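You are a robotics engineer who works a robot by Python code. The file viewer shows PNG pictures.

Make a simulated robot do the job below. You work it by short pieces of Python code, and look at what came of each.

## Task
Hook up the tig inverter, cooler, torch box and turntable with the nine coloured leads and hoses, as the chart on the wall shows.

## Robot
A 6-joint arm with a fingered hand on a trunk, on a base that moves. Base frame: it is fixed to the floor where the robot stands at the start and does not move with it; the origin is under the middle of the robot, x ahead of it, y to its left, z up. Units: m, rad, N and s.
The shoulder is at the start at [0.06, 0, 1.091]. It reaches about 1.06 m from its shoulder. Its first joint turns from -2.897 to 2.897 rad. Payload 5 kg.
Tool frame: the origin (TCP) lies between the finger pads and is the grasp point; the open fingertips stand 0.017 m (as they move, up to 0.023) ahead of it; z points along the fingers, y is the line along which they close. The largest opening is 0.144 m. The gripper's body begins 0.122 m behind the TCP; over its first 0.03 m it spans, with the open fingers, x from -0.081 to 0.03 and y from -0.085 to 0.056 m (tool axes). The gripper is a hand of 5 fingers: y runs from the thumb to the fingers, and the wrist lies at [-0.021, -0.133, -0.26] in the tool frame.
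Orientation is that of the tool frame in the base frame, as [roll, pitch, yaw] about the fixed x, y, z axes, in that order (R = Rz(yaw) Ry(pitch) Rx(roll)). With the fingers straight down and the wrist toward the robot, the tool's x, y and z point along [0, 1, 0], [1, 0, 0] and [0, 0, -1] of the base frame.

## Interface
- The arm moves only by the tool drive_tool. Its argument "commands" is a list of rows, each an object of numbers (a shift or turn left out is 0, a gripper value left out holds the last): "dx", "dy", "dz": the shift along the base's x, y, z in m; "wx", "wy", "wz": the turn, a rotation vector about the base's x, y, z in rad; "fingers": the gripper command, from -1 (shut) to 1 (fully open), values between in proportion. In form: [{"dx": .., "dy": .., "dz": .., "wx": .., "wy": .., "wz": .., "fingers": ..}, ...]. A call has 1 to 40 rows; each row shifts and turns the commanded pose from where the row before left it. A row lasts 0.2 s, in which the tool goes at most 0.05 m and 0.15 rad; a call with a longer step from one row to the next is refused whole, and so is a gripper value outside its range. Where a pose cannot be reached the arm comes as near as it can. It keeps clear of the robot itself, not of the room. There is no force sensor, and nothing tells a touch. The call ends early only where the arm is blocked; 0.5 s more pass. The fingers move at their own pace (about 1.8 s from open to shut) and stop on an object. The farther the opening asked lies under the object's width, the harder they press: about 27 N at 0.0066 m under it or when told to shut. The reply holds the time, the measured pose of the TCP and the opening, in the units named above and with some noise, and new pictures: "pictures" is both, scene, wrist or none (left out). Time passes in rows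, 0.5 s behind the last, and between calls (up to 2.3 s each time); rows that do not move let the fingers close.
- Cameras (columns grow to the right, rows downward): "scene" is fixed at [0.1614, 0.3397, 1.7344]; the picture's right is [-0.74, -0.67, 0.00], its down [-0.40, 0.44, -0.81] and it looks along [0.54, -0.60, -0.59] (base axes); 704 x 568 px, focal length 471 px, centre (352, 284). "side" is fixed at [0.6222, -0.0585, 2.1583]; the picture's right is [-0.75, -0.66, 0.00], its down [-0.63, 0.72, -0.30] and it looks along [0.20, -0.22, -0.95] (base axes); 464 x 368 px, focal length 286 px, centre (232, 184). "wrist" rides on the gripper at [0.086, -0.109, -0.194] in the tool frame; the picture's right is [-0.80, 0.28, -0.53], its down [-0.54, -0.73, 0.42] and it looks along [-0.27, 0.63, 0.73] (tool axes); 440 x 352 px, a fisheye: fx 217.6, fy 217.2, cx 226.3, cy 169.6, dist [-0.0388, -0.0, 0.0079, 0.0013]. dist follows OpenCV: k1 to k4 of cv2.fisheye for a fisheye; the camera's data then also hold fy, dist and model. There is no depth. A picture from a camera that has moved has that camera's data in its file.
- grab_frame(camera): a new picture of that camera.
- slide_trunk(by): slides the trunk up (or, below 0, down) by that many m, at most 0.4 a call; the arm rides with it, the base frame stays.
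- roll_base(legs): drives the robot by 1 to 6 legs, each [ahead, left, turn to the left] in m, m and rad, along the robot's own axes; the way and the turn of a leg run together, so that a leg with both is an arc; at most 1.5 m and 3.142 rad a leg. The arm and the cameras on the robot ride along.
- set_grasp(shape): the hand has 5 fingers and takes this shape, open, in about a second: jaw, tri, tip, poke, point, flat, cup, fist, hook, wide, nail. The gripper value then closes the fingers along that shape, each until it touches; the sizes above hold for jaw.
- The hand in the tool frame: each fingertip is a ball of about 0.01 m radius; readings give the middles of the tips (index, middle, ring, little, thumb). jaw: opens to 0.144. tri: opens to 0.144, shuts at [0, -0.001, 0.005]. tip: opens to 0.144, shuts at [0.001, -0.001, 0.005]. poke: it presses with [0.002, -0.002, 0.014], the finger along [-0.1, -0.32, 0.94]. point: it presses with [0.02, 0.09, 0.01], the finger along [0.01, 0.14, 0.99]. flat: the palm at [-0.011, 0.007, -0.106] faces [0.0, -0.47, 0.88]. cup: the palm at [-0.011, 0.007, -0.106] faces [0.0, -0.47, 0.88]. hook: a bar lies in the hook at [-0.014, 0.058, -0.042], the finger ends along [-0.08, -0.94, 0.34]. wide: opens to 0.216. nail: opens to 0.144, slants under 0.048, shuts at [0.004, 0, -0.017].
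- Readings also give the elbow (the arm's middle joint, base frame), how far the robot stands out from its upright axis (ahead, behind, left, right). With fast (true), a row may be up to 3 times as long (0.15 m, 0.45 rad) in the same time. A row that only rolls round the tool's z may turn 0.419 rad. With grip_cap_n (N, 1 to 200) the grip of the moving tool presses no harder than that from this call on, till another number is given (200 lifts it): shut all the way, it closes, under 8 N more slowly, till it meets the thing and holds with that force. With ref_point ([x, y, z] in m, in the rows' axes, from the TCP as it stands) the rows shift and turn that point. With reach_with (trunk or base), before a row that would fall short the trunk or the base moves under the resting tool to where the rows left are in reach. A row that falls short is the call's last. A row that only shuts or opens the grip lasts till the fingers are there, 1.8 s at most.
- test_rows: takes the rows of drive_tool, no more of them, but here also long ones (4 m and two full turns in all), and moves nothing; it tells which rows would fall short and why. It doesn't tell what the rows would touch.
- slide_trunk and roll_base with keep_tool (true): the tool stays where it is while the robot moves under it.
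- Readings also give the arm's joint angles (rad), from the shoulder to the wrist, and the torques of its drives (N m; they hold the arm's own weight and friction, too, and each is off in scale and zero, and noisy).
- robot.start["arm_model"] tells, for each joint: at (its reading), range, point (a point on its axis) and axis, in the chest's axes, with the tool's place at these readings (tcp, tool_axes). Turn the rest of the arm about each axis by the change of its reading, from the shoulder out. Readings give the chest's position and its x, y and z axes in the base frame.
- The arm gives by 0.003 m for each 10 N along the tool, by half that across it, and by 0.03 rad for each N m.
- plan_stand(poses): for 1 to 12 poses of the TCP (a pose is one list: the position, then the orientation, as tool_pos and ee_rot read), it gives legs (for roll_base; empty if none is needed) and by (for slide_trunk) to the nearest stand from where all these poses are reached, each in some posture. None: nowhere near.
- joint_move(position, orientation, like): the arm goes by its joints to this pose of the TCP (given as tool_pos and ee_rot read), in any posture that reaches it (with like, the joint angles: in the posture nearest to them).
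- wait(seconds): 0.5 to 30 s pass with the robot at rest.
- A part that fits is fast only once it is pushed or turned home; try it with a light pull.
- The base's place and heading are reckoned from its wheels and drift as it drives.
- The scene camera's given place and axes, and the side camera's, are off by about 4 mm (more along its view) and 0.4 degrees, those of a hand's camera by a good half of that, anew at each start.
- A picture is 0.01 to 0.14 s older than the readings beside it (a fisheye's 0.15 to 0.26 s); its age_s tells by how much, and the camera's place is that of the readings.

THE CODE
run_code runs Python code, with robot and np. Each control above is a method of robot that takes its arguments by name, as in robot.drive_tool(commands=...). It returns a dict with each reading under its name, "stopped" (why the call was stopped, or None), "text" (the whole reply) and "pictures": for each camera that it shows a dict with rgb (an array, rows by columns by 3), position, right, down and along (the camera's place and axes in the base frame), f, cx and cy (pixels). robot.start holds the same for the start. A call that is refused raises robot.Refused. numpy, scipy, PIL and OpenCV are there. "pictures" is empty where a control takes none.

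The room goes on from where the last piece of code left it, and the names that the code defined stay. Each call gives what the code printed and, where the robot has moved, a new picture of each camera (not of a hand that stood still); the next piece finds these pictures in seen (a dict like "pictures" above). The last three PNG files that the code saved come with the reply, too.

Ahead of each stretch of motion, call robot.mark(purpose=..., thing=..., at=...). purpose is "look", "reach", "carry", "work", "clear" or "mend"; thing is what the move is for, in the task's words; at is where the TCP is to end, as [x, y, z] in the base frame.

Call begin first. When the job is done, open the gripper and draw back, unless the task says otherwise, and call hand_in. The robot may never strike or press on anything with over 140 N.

Request:
begin()

```text
The code runs in /workdir/runs/start0.
time: 0.0
tool_pos: [0.3109, -0.3843, 1.2432]
ee_rot: [3.141, -0.001, 1.57]
finger_gap: 0.1436
shape: jaw
fingertips: [[0.0089, 0.081, 0.0045], [-0.0161, 0.0819, 0.0059], [-0.0391, 0.083, -0.0001], [-0.0605, 0.0805, -0.0265], [-0.0005, -0.0836, 0.0033]]
joint angles: [1.288, -0.072, 0.0, 1.597, 0.093, 1.73, -1.847]
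joint torques: [0.47, -19.39, 1.34, -14.62, 2.77, 0.73, -0.23]
elbow: [0.0631, -0.0122, 1.4448]
trunk travel left (down, up): [-0.5, 0.09]
robot x, y, heading: [-0.0068, 0.001, -0.001]
stands out: [0.419, 0.319, 0.319, 0.473]
chest position: [-0.0, -0.0007, 1.0914]
chest axes: [[1.0, 0.0, 0.0], [0.0, 1.0, 0.0005], [0.0, -0.0005, 1.0]]
at 0 s; pictures: scene, wrist, side
```

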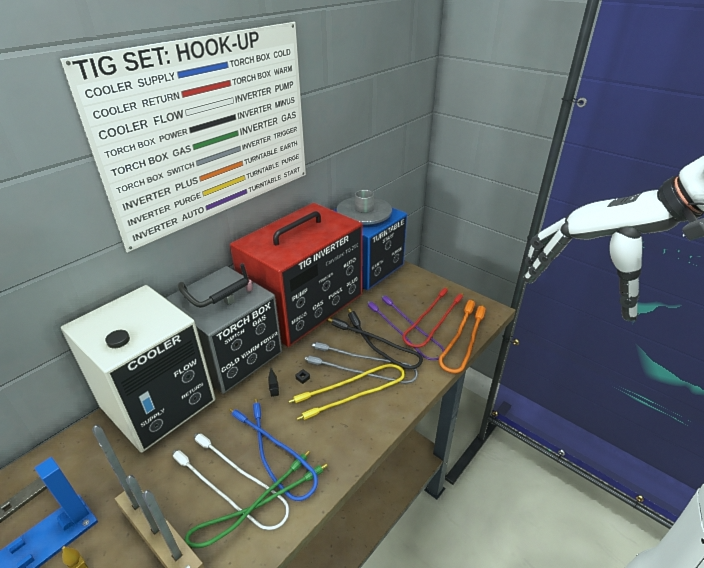

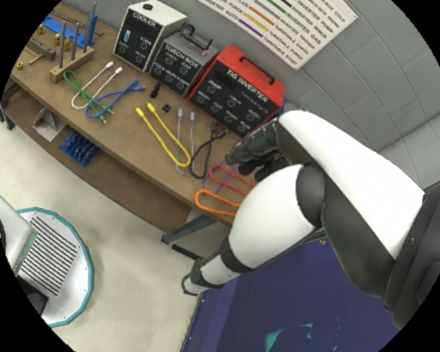

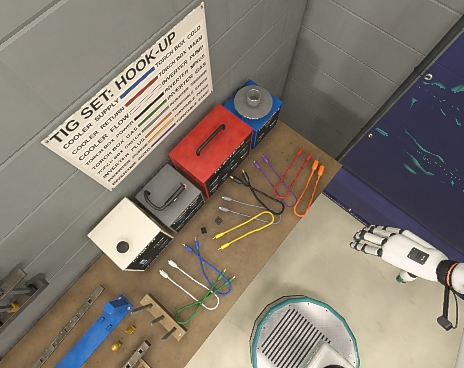

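```python
import numpy as np, cv2
from PIL import Image
print(robot.start.keys())
for k,v in robot.start.items():
    if k not in ('pictures',): print(k, v)
P=robot.start['pictures']
for k,v in P.items(): print(k,{a:b for a,b in v.items() if a!='rgb'})
def crop(img,box,s,name):
    im=Image.fromarray(img).crop(box); im=im.resize((int(im.width*s),int(im.height*s)),Image.LANCZOS); im.save(name)
sc=P['scene']['rgb']
crop(sc,(50,10,320,260),4,'a.png')
crop(sc,(100,180,420,460),4,'b.png')
crop(sc,(160,270,520,560),3.5,'c.png')
```

```text
dict_keys(['stopped', 'text', 'time', 'tool_pos', 'ee_rot', 'finger_gap', 'shape', 'fingertips', 'joint angles', 'joint torques', 'elbow', 'trunk travel left (down, up)', 'robot x, y, heading', 'stands out', 'chest position', 'chest axes', 'pictures', 'arm_model'])
stopped None
text time: 0.0
tool_pos: [0.3109, -0.3843, 1.2432]
ee_rot: [3.141, -0.001, 1.57]
finger_gap: 0.1436
shape: jaw
fingertips: [[0.0089, 0.081, 0.0045], [-0.0161, 0.0819, 0.0059], [-0.0391, 0.083, -0.0001], [-0.0605, 0.0805, -0.0265], [-0.0005, -0.0836, 0.0033]]
joint angles: [1.288, -0.072, 0.0, 1.597, 0.093, 1.73, -1.847]
joint torques: [0.47, -19.39, 1.34, -14.62, 2.77, 0.73, -0.23]
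elbow: [0.0631, -0.0122, 1.4448]
trunk travel left (down, up): [-0.5, 0.09]
robot x, y, heading: [-0.0068, 0.001, -0.001]
stands out: [0.419, 0.319, 0.319, 0.473]
chest position: [-0.0, -0.0007, 1.0914]
chest axes: [[1.0, 0.0, 0.0], [0.0, 1.0, 0.0005], [0.0, -0.0005, 1.0]]
time 0.0
tool_pos [0.3109, -0.3843, 1.2432]
ee_rot [3.141, -0.001, 1.57]
finger_gap 0.1436
shape jaw
fingertips [[0.0089, 0.081, 0.0045], [-0.0161, 0.0819, 0.0059], [-0.0391, 0.083, -0.0001], [-0.0605, 0.0805, -0.0265], [-0.0005, -0.0836, 0.0033]]
joint angles [1.288, -0.072, 0.0, 1.597, 0.093, 1.73, -1.847]
joint torques [0.47, -19.39, 1.34, -14.62, 2.77, 0.73, -0.23]
elbow [0.0631, -0.0122, 1.4448]
trunk travel left (down, up) [-0.5, 0.09]
robot x, y, heading [-0.0068, 0.001, -0.001]
stands out [0.419, 0.319, 0.319, 0.473]
chest position [-0.0, -0.0007, 1.0914]
chest axes [[1.0, 0.0, 0.0], [0.0, 1.0, 0.0005], [0.0, -0.0005, 1.0]]
arm_model {'at': [1.28875, -0.07156, 0.0, 1.59785, 0.0925, 1.72875, -1.84656], 'range': [[-2.86234, 2.86234], [-1.46608, 2.05949], [0.0, 0.0], [0.03491, 2.56563], [-2.86234, 2.86234], [-2.86234, 2.86234], [-3.00197, 3.00197]], 'point': [[0.06, 0.0005, -0.1714], [0.06, 0.0006, 0.0002], [0.0579, 0.0079, 0.1061], [0.0638, -0.0124, 0.3559], [0.0998, -0.1367, 0.4009], [0.1774, -0.4044, 0.4135], [0.2195, -0.4044, 0.3576]], 'axis': [[0.0, -0.0005, -1.0], [0.9605, 0.2784, -0.0001], [0.0, 0.0, 0.0], [0.9605, 0.2784, -0.0001], [0.2781, -0.9595, 0.0451], [0.9662, -0.2364, 0.1023], [0.602, -0.0008, -0.7985]], 'slides': [False, False, False, False, False, False, False], 'tcp': [0.3108, -0.3833, 0.1533], 'tool_axes': [[0.0007, 1.0, -0.0005], [1.0, -0.0007, 0.0002], [0.0002, -0.0005, -1.0]]}
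scene {'position': array([0.1614, 0.3397, 1.7344]), 'right': array([-0.7415, -0.671 ,  0.    ]), 'down': array([-0.3976,  0.4394, -0.8055]), 'along': array([ 0.5405, -0.5973, -0.5926]), 'f': 471.2, 'cx': 352.0, 'cy': 284.0, 'age_s': 0.014}
wrist {'position': array([ 0.2017, -0.2978,  1.4371]), 'right': array([ 0.2826, -0.7971,  0.5337]), 'down': array([-0.7256, -0.5416, -0.4246]), 'along': array([ 0.6274, -0.2673, -0.7313]), 'f': 217.6, 'cx': 226.3, 'cy': 169.6, 'fy': 217.2, 'dist': array([-0.0388, -0.    ,  0.0079,  0.0013]), 'model': 'fisheye', 'age_s': 0.243}
side {'position': array([ 0.6222, -0.0585,  2.1583]), 'right': array([-0.7511, -0.6602,  0.    ]), 'down': array([-0.6302,  0.7169, -0.298 ]), 'along': array([ 0.1967, -0.2238, -0.9546]), 'f': 285.9, 'cx': 232.0, 'cy': 184.0, 'age_s': 0.034}
at 0 s; pictures: a.png, b.png, c.png
```

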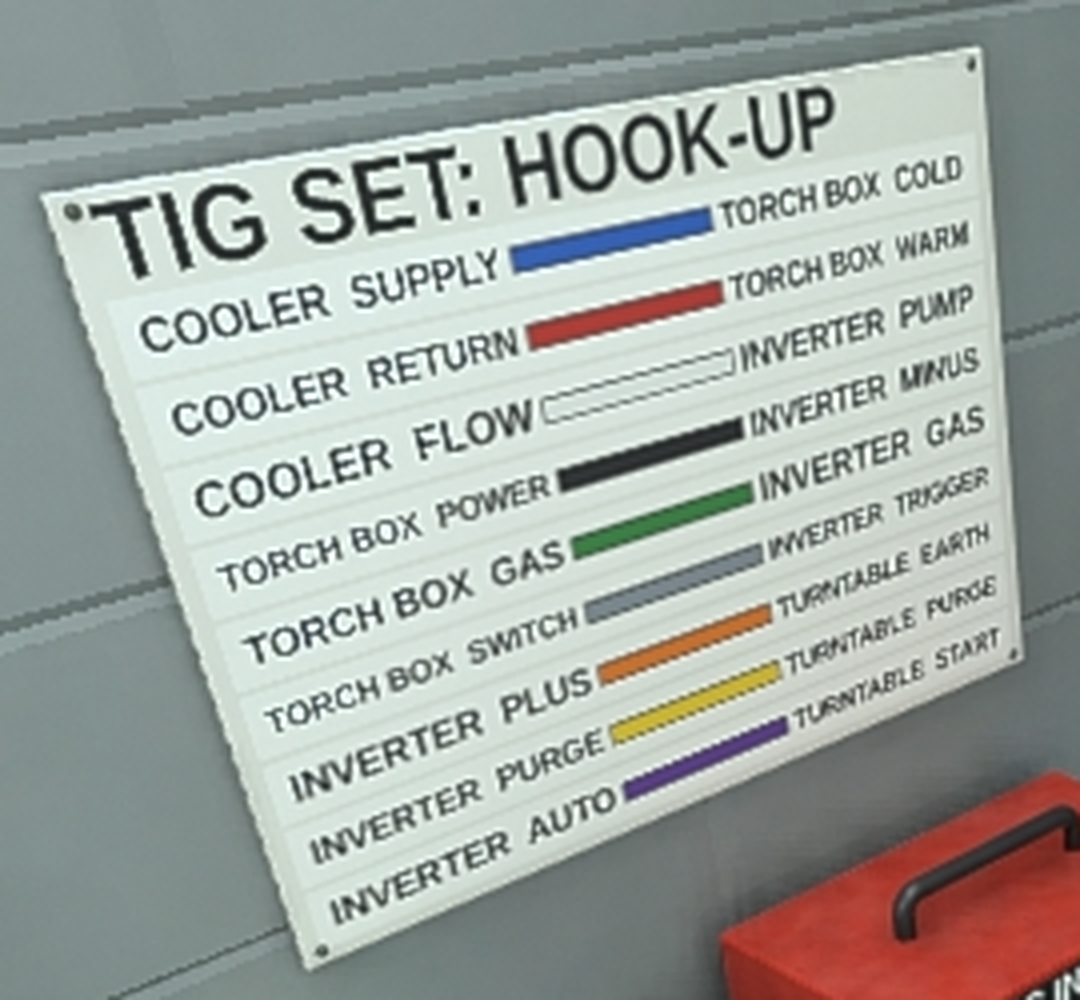

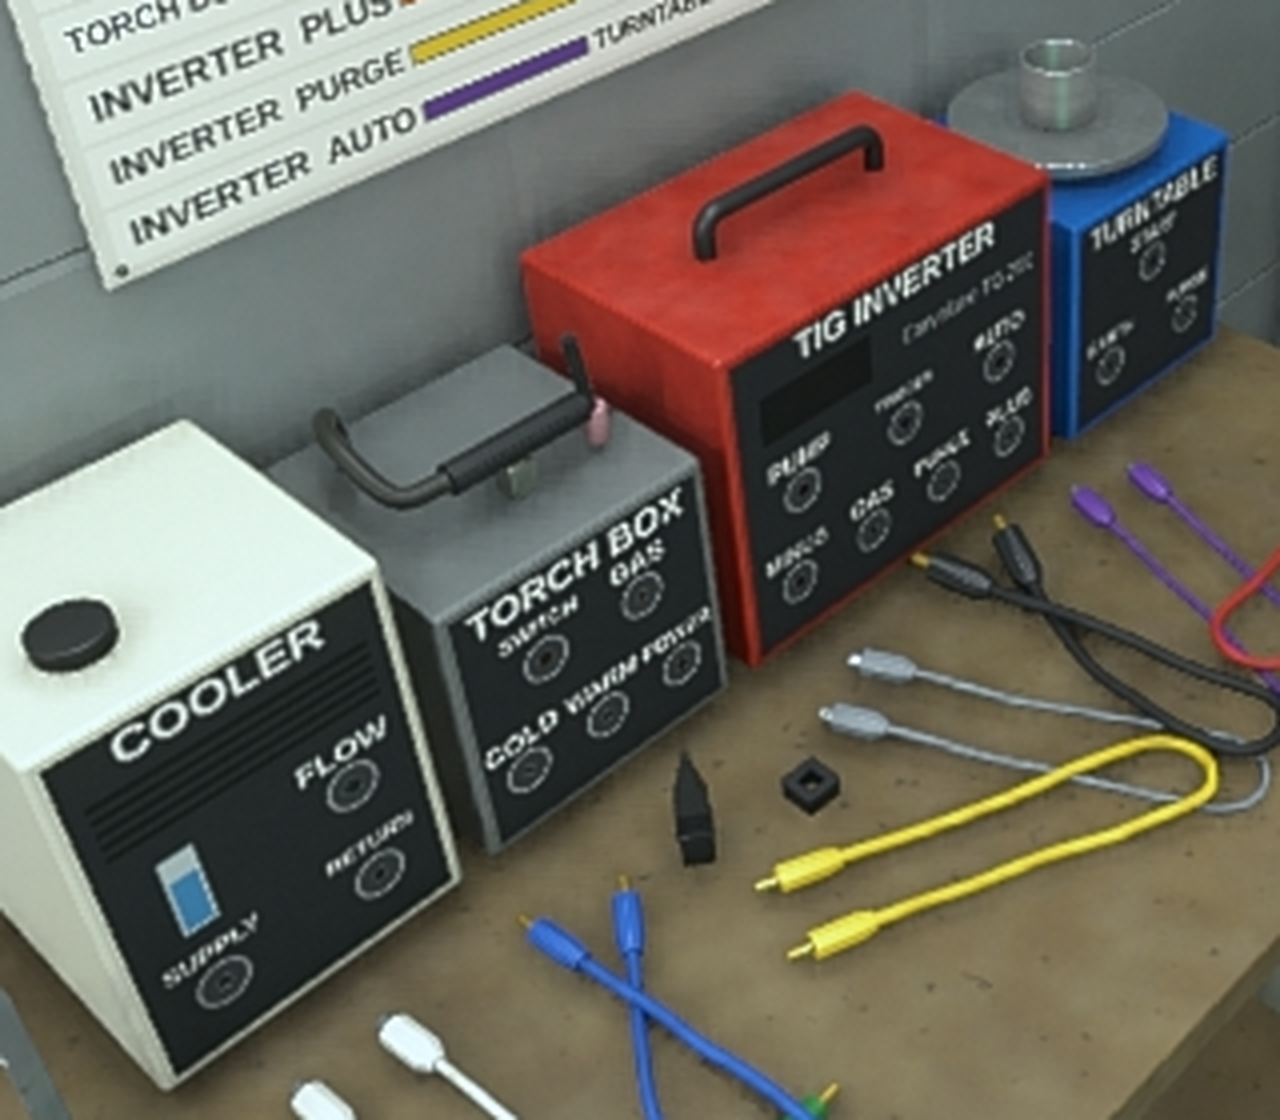

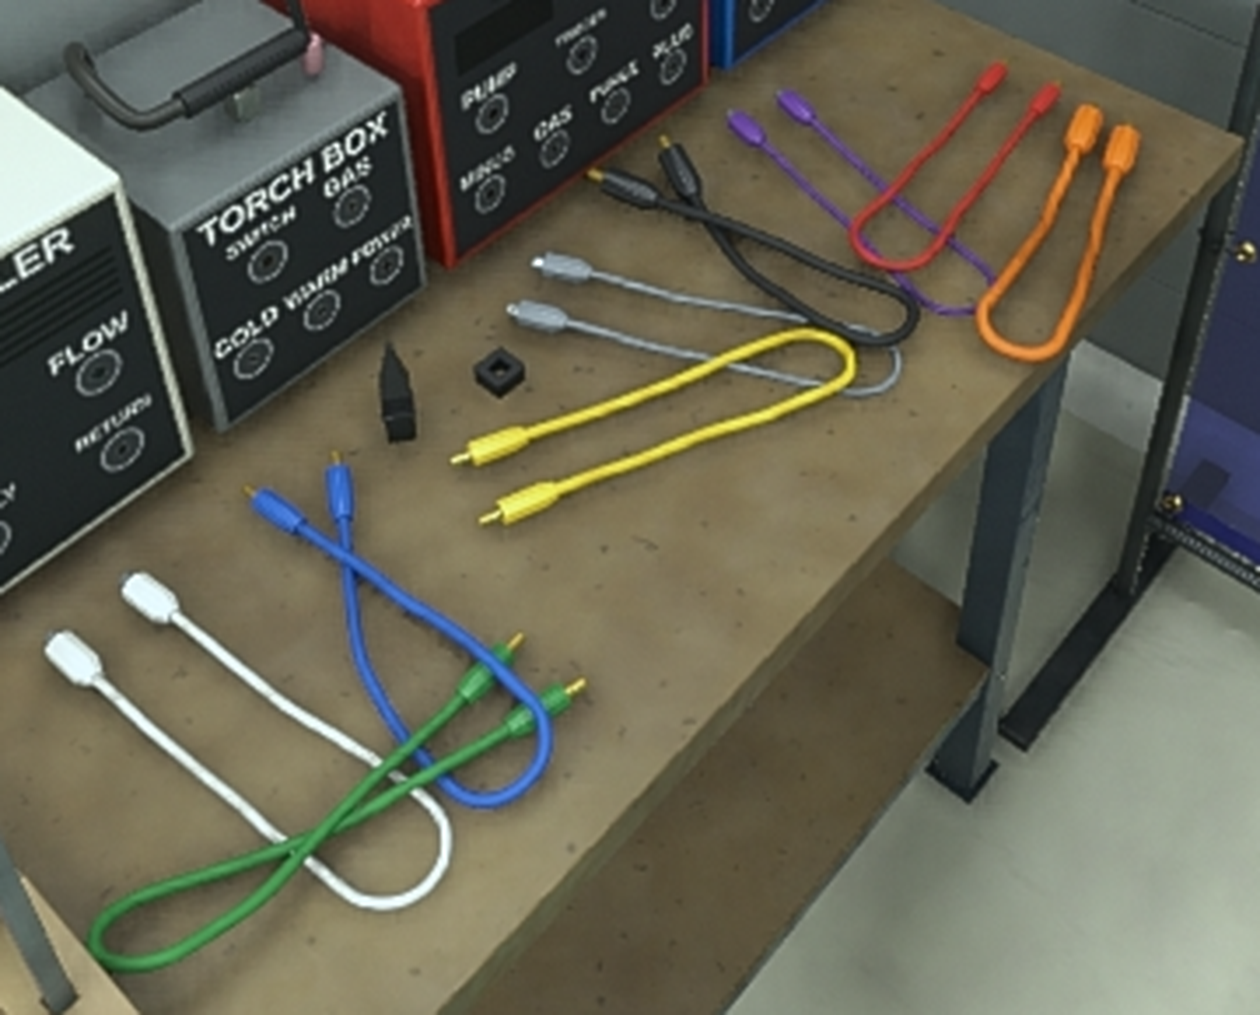

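```python
def avg(cam,n=8):
    fr=[robot.grab_frame(camera=cam) for _ in range(n)]
    ps=[f['pictures'][cam] for f in fr]
    d=dict(ps[-1]); d['rgb']=np.clip(np.mean([p['rgb'].astype(float) for p in ps],0),0,255).round().astype(np.uint8)
    return d,fr[-1]
S0,r=avg('scene',12); D0,r=avg('side',12); W0,r=avg('wrist',8)
print(r['text'])
Image.fromarray(S0['rgb']).save('S0.png');Image.fromarray(D0['rgb']).save('D0.png');Image.fromarray(W0['rgb']).save('W0.png')
crop(D0['rgb'],(70,70,350,350),4.5,'a.png')
crop(W0['rgb'],(40,0,320,240),4.5,'b.png')
crop(S0['rgb'],(270,200,420,350),8,'c.png')
```

```text
taken
at 0 s; pictures: a.png, b.png, c.png
```

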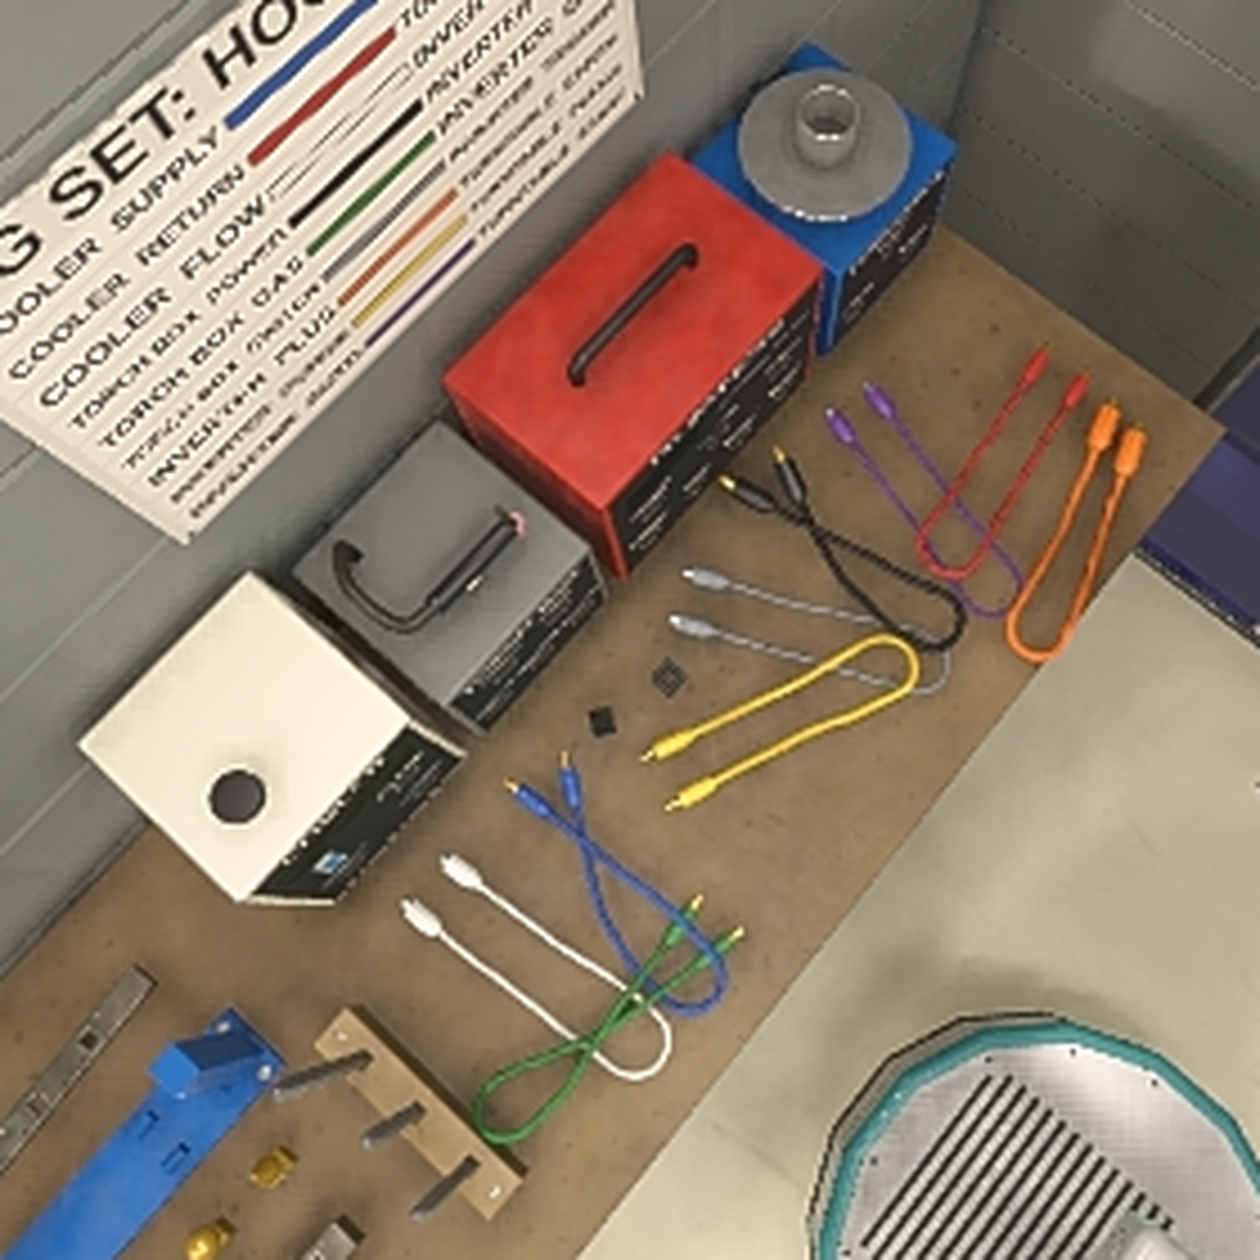

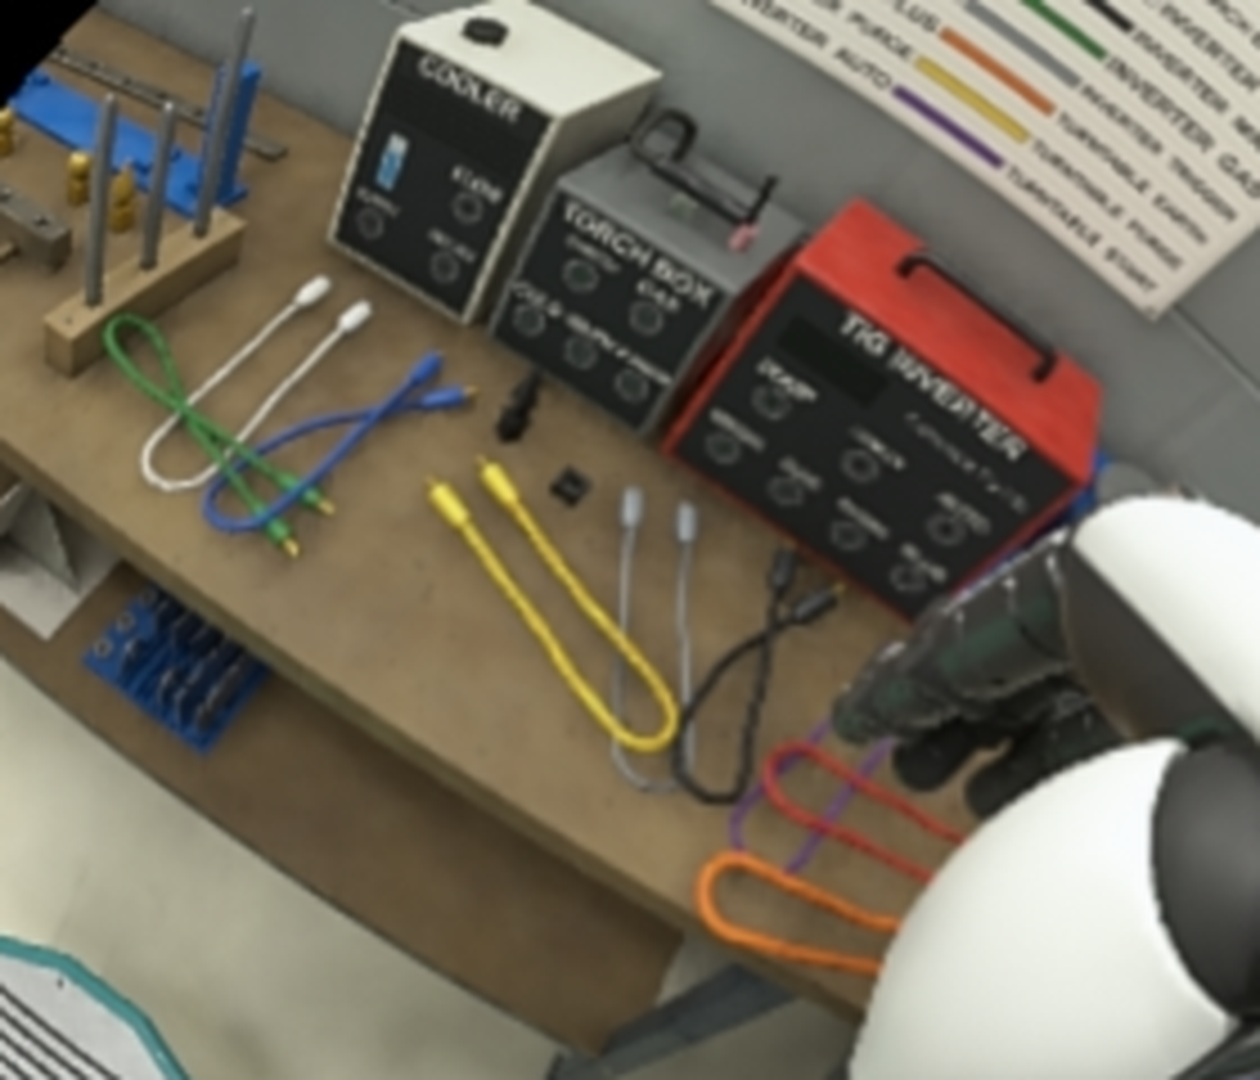

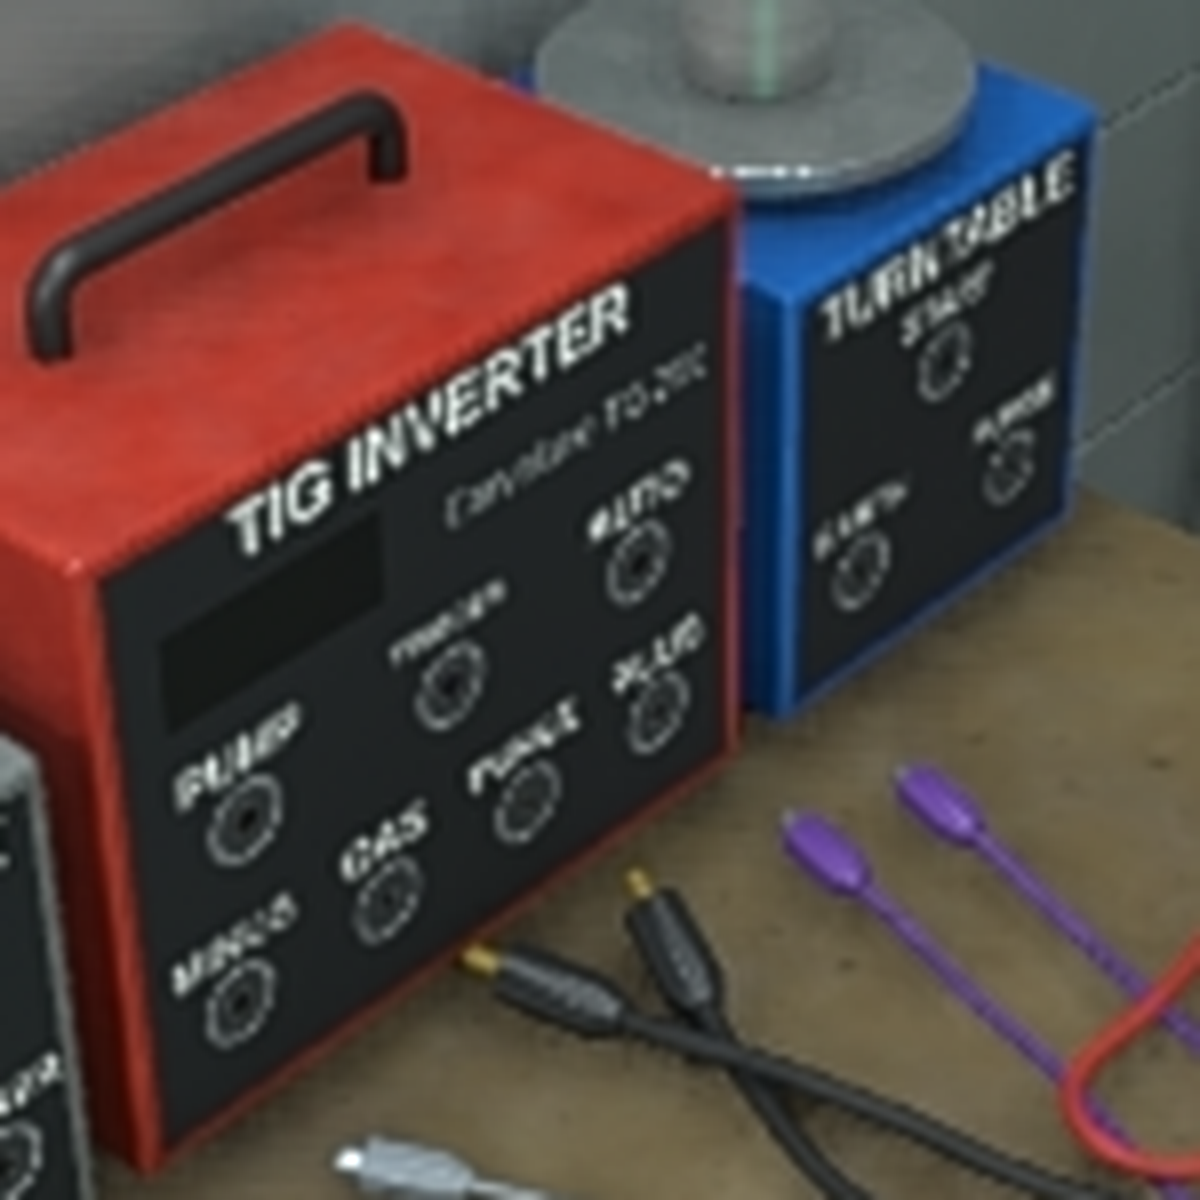

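```python
from scipy.spatial.transform import Rotation as Rot
from scipy.optimize import least_squares
def camR(c): return np.array([c['right'],c['down'],c['along']],float)
def ray(c,uv):
    u,v=uv
    if c.get('model')=='fisheye':
        x=(u-c['cx'])/c['f']; y=(v-c['cy'])/c['fy']; td=np.hypot(x,y); k=c['dist']; t=td
        for _ in range(20):
            f=t*(1+k[0]*t**2+k[1]*t**4+k[2]*t**6+k[3]*t**8)-td
            t-=f/(1+3*k[0]*t**2+5*k[1]*t**4+7*k[2]*t**6+9*k[3]*t**8)
        d=np.array([np.sin(t)*x/max(td,1e-9),np.sin(t)*y/max(td,1e-9),np.cos(t)])
    else:
        d=np.array([(u-c['cx'])/c['f'],(v-c['cy'])/c['f'],1.])
    d=camR(c).T@d
    return np.array(c['position'],float),d/np.linalg.norm(d)
def proj(c,X):
    X=np.asarray(X,float); q=(X-np.array(c['position']))@camR(c).T
    if c.get('model')=='fisheye':
        r=np.hypot(q[...,0],q[...,1]); t=np.arctan2(r,q[...,2]); k=c['dist']
        td=t*(1+k[0]*t**2+k[1]*t**4+k[2]*t**6+k[3]*t**8); r=np.maximum(r,1e-9)
        return np.stack([c['cx']+c['f']*td*q[...,0]/r,c['cy']+c['fy']*td*q[...,1]/r],-1)
    return np.stack([c['cx']+c['f']*q[...,0]/q[...,2],c['cy']+c['f']*q[...,1]/q[...,2]],-1)
def tri(obs):
    A=np.zeros((3,3));b=np.zeros(3)
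    for c,uv in obs:
        o,d=ray(c,uv);M=np.eye(3)-np.outer(d,d);A+=M;b+=M@o
    X=np.linalg.solve(A,b)
    return X,[np.round(proj(c,X)-uv,1) for c,uv in obs]
def onplane(c,uv,z):
    o,d=ray(c,uv);return o+d*(z-o[2])/d[2]
np.set_printoptions(precision=4,suppress=True,linewidth=160)
sb=lambda x,y:(100+x/4,180+y/4); scc=lambda x,y:(160+x/3.5,270+y/3.5); da=lambda x,y:(70+x/4.5,70+y/4.5); wb=lambda x,y:(40+x/4.5,y/4.5)
F={'inv top FL':[(S0,sb(725,368)),(D0,da(607,508)),(W0,wb(797,263))],
'inv top FR':[(S0,sb(1046,178)),(D0,da(820,262)),(W0,wb(1090,477))],
'inv top BL':[(S0,sb(524,260)),(D0,da(443,382)),(W0,wb(858,200))],
'inv bot FL':[(S0,sb(754,666)),(D0,da(622,578)),(W0,wb(664,452))],
'cool top FR':[(S0,sb(376,564)),(D0,da(408,716)),(W0,wb(556,113))],
'cool top FL':[(S0,sb(28,772)),(D0,da(240,900)),(W0,wb(398,34))],
'cool bot FR':[(S0,sb(460,882)),(D0,da(463,752)),(W0,wb(468,322))],
'cool bot FL':[(S0,sb(168,1090)),(D0,da(335,903)),(W0,wb(328,243))],
'table corner':[(S0,scc(1243,143)),(D0,da(1226,430))],
'yel1':[(S0,scc(498,446)),(D0,da(675,744)),(W0,wb(497,483))],
'yel2':[(S0,scc(527,503)),(D0,da(698,792)),(W0,wb(449,505))],
'wh1':[(S0,scc(150,598)),(D0,da(462,872)),(W0,wb(354,317))],
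'wh2':[(S0,scc(73,659)),(D0,da(424,920)),(W0,wb(313,292))],
'gr1':[(S0,scc(566,268)),(D0,da(710,580)),(W0,wb(686,522))],
'gr2':[(S0,scc(541,317)),(D0,da(693,627)),(W0,wb(631,506))],
'nut':[(S0,scc(499,368)),(D0,da(668,677)),(W0,wb(572,484))],
'tt top FR':[(S0,sb(1228,138)),(D0,da(955,148))],
'tt top FL':[(S0,sb(1070,228)),(D0,da(836,272))],
}
for k,o in F.items(): print(k,*tri(o))
```

```text
inv top FL [ 0.9275 -0.2447  1.074 ] [array([-1.1,  0. ]), array([0.4, 0.4]), array([0.6, 0.2])]
inv top FR [ 0.9402 -0.553   1.0758] [array([-2. , -0.6]), array([0.5, 0.7]), array([0.6, 0.7])]
inv top BL [ 1.1223 -0.2374  1.0743] [array([-1.1, -0. ]), array([ 0.8, -0.2]), array([-0.1, -0.1])]
inv bot FL [ 0.932  -0.2428  0.8217] [array([-1.7, -0.1]), array([0.7, 0.3]), array([0.4, 0.2])]
cool top FR [0.9267 0.0017 1.0739] [array([-1.4,  0.1]), array([0.4, 1. ]), array([1.1, 0.3])]
cool top FL [0.927  0.1929 1.0669] [array([-1.4, -0.4]), array([ 0.7, -0.3]), array([-0.2,  0.1])]
cool bot FR [0.93   0.0013 0.8193] [array([-2.3, -1.6]), array([0.7, 0.4]), array([-0.2,  0.7])]
cool bot FL [0.9241 0.1925 0.8166] [array([-0.7, -0.9]), array([0.2, 0.1]), array([-0.3,  0.3])]
table corner [ 0.5421 -0.8181  0.8117] [array([-1.7,  0.3]), array([1.1, 0. ])]
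yel1 [ 0.7712 -0.1463  0.8243] [array([-1.5, -0.8]), array([0.3, 0.7]), array([0.5, 0.6])]
yel2 [ 0.7218 -0.127   0.8224] [array([-1.6, -0.9]), array([0.4, 0.5]), array([0.1, 0.6])]
wh1 [0.8482 0.0869 0.8206] [array([-1.3, -1. ]), array([0.4, 0.2]), array([-0.2,  0.4])]
wh2 [0.8455 0.1435 0.8207] [array([-1. , -1.2]), array([ 0.3, -0.2]), array([-0.6,  0.4])]
gr1 [ 0.859  -0.3008  0.8285] [array([-1.5, -0.5]), array([0.5, 0.4]), array([0.3, 0.4])]
gr2 [ 0.8382 -0.2517  0.8258] [array([-1.9, -0.5]), array([0.7, 0.4]), array([0.3, 0.5])]
nut [ 0.8236 -0.1958  0.823 ] [array([-1.5, -0. ]), array([0.7, 0.2]), array([0.3, 0.2])]
tt top FR [ 0.9376 -0.7732  1.0194] [array([-1.5,  0.2]), array([ 1.1, -0.1])]
tt top FL [ 0.94   -0.5846  1.0184] [array([-1. ,  0.1]), array([ 0.7, -0. ])]
at 0 s; pictures: none, as the robot has not moved
```

```python
def adj(c,p):
    d=dict(c); R=Rot.from_rotvec(p[3:]).as_matrix()
    d['position']=np.array(c['position'])+p[:3]
    for k in('right','down','along'): d[k]=R@np.array(c[k])
    return d
# pixel-centre convention: crop coords -> pixel edges coords; check both
names=list(F); X0=np.array([tri(F[k])[0] for k in names])
cams=[S0,D0,W0]
def res(p):
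    cs=[adj(c,p[6*i:6*i+6]) for i,c in enumerate(cams)]; X=p[18:].reshape(-1,3); r=[]
    for k,x in zip(names,X):
        for c,uv in F[k]:
            i=[j for j in range(3) if cams[j] is c][0]; r+=list((proj(cs[i],x)-uv)/0.5)
    for i,s in enumerate((1,1,.55)):
        r+=list(p[6*i:6*i+3]/(0.003*s))+list(p[6*i+3:6*i+6]/(0.005*s))
    return np.array(r)
o=least_squares(res,np.r_[np.zeros(18),X0.ravel()])
print(o.x[:18].reshape(3,6),np.sqrt(np.mean(o.fun**2)))
S1,D1,W1=[adj(c,o.x[6*i:6*i+6]) for i,c in enumerate(cams)]
for k,x in zip(names,o.x[18:].reshape(-1,3)): print(k,x)
def warp(c,O,U,V,nu,nv,interp=cv2.INTER_CUBIC):
    g=np.array(O)+np.arange(nu)[None,:,None]*np.array(U)+np.arange(nv)[:,None,None]*np.array(V)
    uv=(proj(c,g)-0.5).astype(np.float32)
    return cv2.remap(c['rgb'],uv[...,0],uv[...,1],interp)
def topview(c,z,x0,x1,y0,y1,res_,name=None,grid=0.05):
    im=warp(c,[x1,y1,z],[0,-res_,0],[-res_,0,0],int((y1-y0)/res_),int((x1-x0)/res_)).copy()
    if grid:
        for y in np.arange(np.ceil(y0/grid),np.floor(y1/grid)+1)*grid:
            u=int(round((y1-y)/res_)); cv2.putText(im,'%.2f'%y,(u-16,12),0,0.38,(255,255,0),1)
            for x in np.arange(np.ceil(x0/grid),np.floor(x1/grid)+1)*grid:
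                v=int(round((x1-x)/res_)); cv2.drawMarker(im,(u,v),(0,255,255),cv2.MARKER_CROSS,5,1)
        for x in np.arange(np.ceil(x0/grid),np.floor(x1/grid)+1)*grid:
            cv2.putText(im,'%.2f'%x,(0,int(round((x1-x)/res_))+4),0,0.38,(255,255,0),1)
    if name: Image.fromarray(im).save(name)
    return im
topview(S1,0.822,0.48,1.0,-0.85,0.35,0.0008,'a.png')
topview(D1,0.822,0.48,1.0,-0.85,0.35,0.0008,'b.png')
im=warp(S1,[0.93,0.25,1.1],[0,-0.0007,0],[0,0,-0.0007],1550,450); im2=warp(W1,[0.93,0.25,1.1],[0,-0.0007,0],[0,0,-0.0007],1550,450)
Image.fromarray(np.vstack([im,im2])).save('c.png')
```

```text
[[ 0.0019  0.0005 -0.0019  0.0031 -0.0037  0.0027]
 [ 0.0003  0.0012 -0.0001  0.0019 -0.0003 -0.0036]
 [-0.0007 -0.0005  0.0006  0.0004  0.0006  0.0009]] 0.5100456734729075
inv top FL [ 0.931  -0.242   1.0725]
inv top FR [ 0.9425 -0.551   1.0737]
inv top BL [ 1.1259 -0.2347  1.0733]
inv bot FL [ 0.9355 -0.2402  0.8196]
cool top FR [0.93   0.0044 1.0729]
cool top FL [0.9297 0.1962 1.0665]
cool bot FR [0.9331 0.0044 0.8153]
cool bot FL [0.9288 0.1973 0.8138]
table corner [ 0.5439 -0.8078  0.8157]
yel1 [ 0.7746 -0.1431  0.8212]
yel2 [ 0.7251 -0.1238  0.8191]
wh1 [0.852  0.0908 0.8176]
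wh2 [0.8495 0.1481 0.8177]
gr1 [ 0.8627 -0.2982  0.8255]
gr2 [ 0.8413 -0.2492  0.8231]
nut [ 0.8272 -0.1932  0.8208]
tt top FR [ 0.9379 -0.7657  1.0212]
tt top FL [ 0.9409 -0.578   1.0201]
at 0 s; pictures: a.png, b.png, c.png
```

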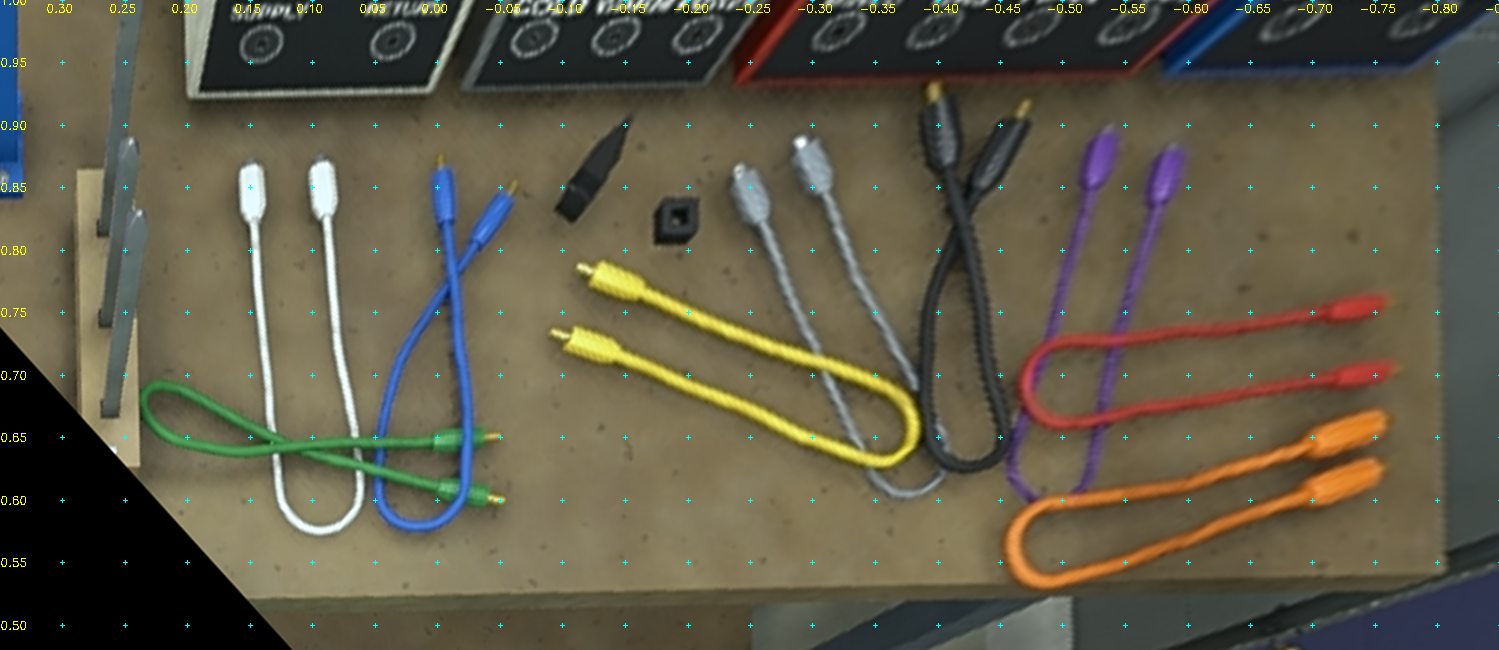

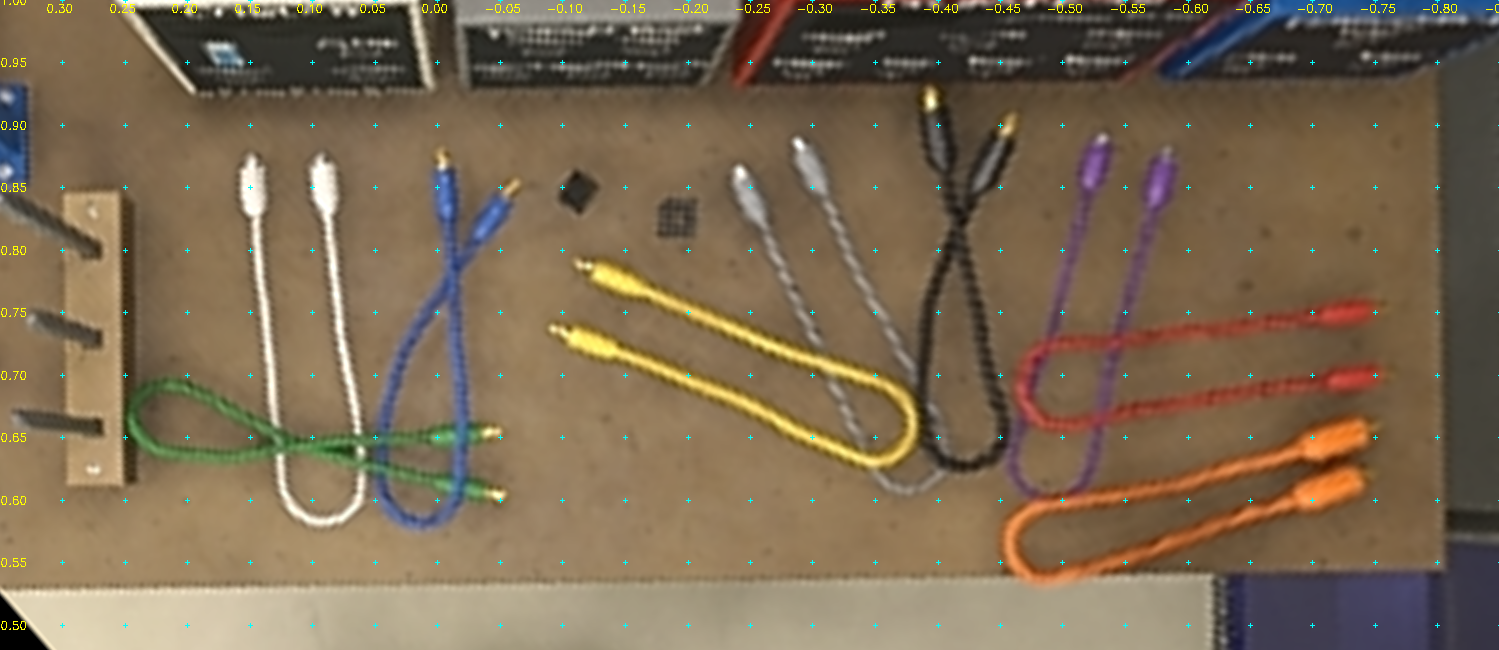

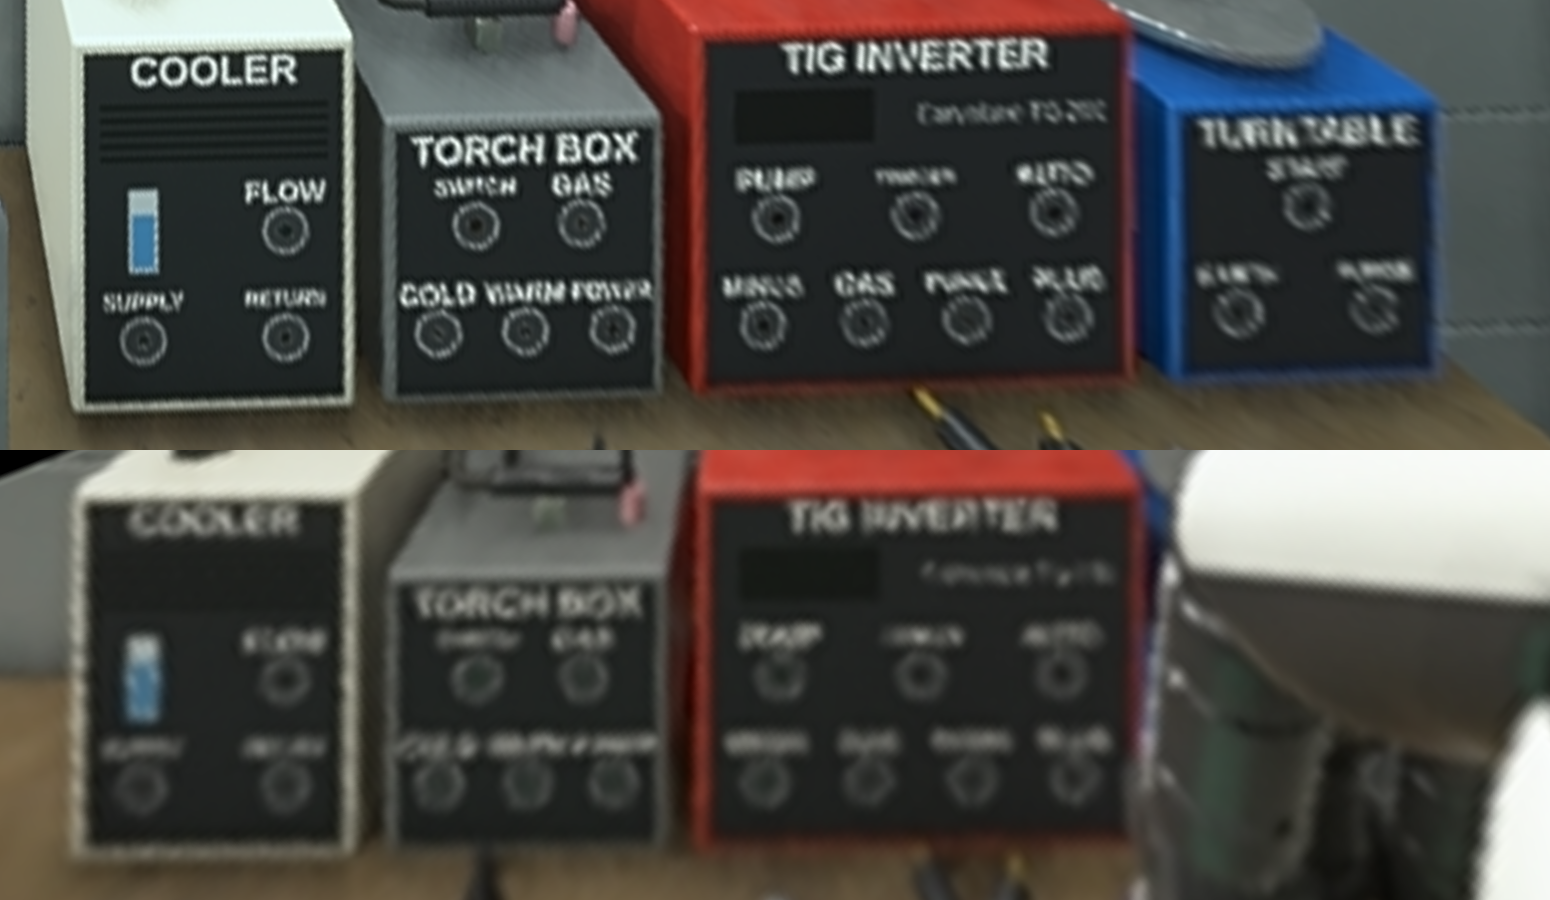

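```python
AM=robot.start['arm_model']; Q0=np.array(AM['at']); PT=np.array(AM['point']); AX=np.array(AM['axis']); RG=np.array(AM['range'])
TA=np.array(AM['tool_axes']).T
def fk(q,pts=False):
    R=np.eye(3);t=np.zeros(3);out=[]
    for i in range(7):
        out.append(R@PT[i]+t)
        if i==2: continue
        Ri=Rot.from_rotvec(AX[i]/np.linalg.norm(AX[i])*(q[i]-Q0[i])).as_matrix()
        t=R@(PT[i]-Ri@PT[i])+t; R=R@Ri
    p=R@np.array(AM['tcp'])+t
    return (p,R@TA,np.array(out)) if pts else (p,R@TA)
IDX=[0,1,3,4,5,6]
def ik(p,R,q0,base=(0,0,0,1.0914)):
    Rb=Rot.from_euler('z',base[2]).as_matrix(); pc=Rb.T@(np.array(p)-[base[0],base[1],base[3]]); Rc=Rb.T@R
    def f(x):
        q=np.zeros(7);q[IDX]=x;pp,RR=fk(q)
        return np.r_[pp-pc,0.3*Rot.from_matrix(RR@Rc.T).as_rotvec()]
    x0=np.clip(np.array(q0)[IDX],RG[IDX,0]+1e-3,RG[IDX,1]-1e-3)
    o=least_squares(f,x0,bounds=(RG[IDX,0],RG[IDX,1]),max_nfev=60)
    q=np.zeros(7);q[IDX]=o.x
    return q,np.linalg.norm(o.fun)
def Rg(yaw,th,roll=0):
    # plug axis heading yaw (deg), tool pitched forward th (deg), roll about plug axis (deg)
    R0=np.array([[1,0,0],[0,-1,0],[0,0,-1.]]).T
    return Rot.from_euler('z',yaw,degrees=True).as_matrix()@Rot.from_euler('x',roll,degrees=True).as_matrix()@Rot.from_euler('y',-th,degrees=True).as_matrix()@R0
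print(Rg(0,30))
rng=np.random.default_rng(0)
def allik(p,R,base,n=25):
    sol=[]
    for _ in range(n):
        q,e=ik(p,R,rng.uniform(RG[:,0],RG[:,1]),base)
        if e<1e-3 and not any(np.abs(q-s).max()<0.05 for s in sol): sol.append(q)
    return sol
for base in [(0.15,-0.2,0,1.15)]:
  for p,R in [((0.9,0.15,0.86),Rg(0,30)),((0.9,-0.3,0.86),Rg(0,30)),((0.9,-0.72,0.86),Rg(0,30)),((0.75,-0.73,0.82),Rg(-85,30)),((0.65,-0.02,0.82),Rg(-90,30)),((0.75,-0.13,0.82),Rg(70,30))]:
    print(p,[np.round(s,2) for s in allik(p,R,base)])
crop(S0['rgb'],(170,390,340,555),7,'a.png')
crop(S0['rgb'],(255,295,425,425),7,'b.png')
for nm,o in {'rod1 top':[(S0,(97,427)),(W0,wb(247,12)),(D0,da(278,1090))],'rod2 top':[(S0,(131,477)),(W0,wb(168,104)),(D0,da(365,1140))],'rod3 top':[(S0,(146,491)),(W0,wb(110,95)),(D0,da(416,1213))],'spike':[(S0,sb(685,750)),(W0,wb(540,368))]}.items():
    print(nm,tri([({id(S0):S1,id(W0):W1,id(D0):D1}[id(c)],uv) for c,uv in o]))
```

```text
[[ 0.866  0.     0.5  ]
 [ 0.    -1.     0.   ]
 [ 0.5    0.    -0.866]]
(0.9, 0.15, 0.86) [array([-0.73,  1.22,  0.  ,  0.84, -1.3 ,  1.59,  2.32]), array([-0.73,  1.22,  0.  ,  0.84,  2.79, -1.59,  0.12])]
(0.9, -0.3, 0.86) [array([-0.06,  0.75,  0.  ,  1.76,  1.96, -0.8 ,  0.04]), array([-0.06,  0.75,  0.  ,  1.76, -1.6 ,  0.8 ,  2.77])]
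(0.9, -0.72, 0.86) [array([ 0.62,  1.02,  0.  ,  1.23, -1.24,  0.33,  2.08]), array([ 0.62,  1.02,  0.  ,  1.23,  2.07, -0.33, -0.9 ])]
(0.75, -0.73, 0.82) [array([ 0.51,  1.53,  0.  ,  0.36, -1.38,  1.97,  2.18])]
(0.65, -0.02, 0.82) [array([-0.52,  1.08,  0.  ,  1.23, -2.52, -2.01,  1.38])]
(0.75, -0.13, 0.82) [array([ 0.07,  0.59,  0.  ,  2.31, -0.23, -0.67,  1.07]), array([ 0.07,  0.59,  0.  ,  2.31,  2.56,  0.67, -2.42])]
rod1 top (array([0.7971, 0.2668, 1.0922]), [array([-0.4, -0.4]), array([-0. ,  0.1]), array([0.1, 0.1])])
rod2 top (array([0.7268, 0.2662, 1.0254]), [array([-1.6, -0.8]), array([0.2, 0.3]), array([0.5, 0.4])])
rod3 top (array([0.659 , 0.2654, 1.0604]), [array([-1. , -0.5]), array([-0.1,  0.2]), array([ 0.4, -0. ])])
spike (array([ 0.8449, -0.1143,  0.8972]), [array([0.2, 0.6]), array([ 0.3, -0.3])])
at 0 s; pictures: a.png, b.png
```

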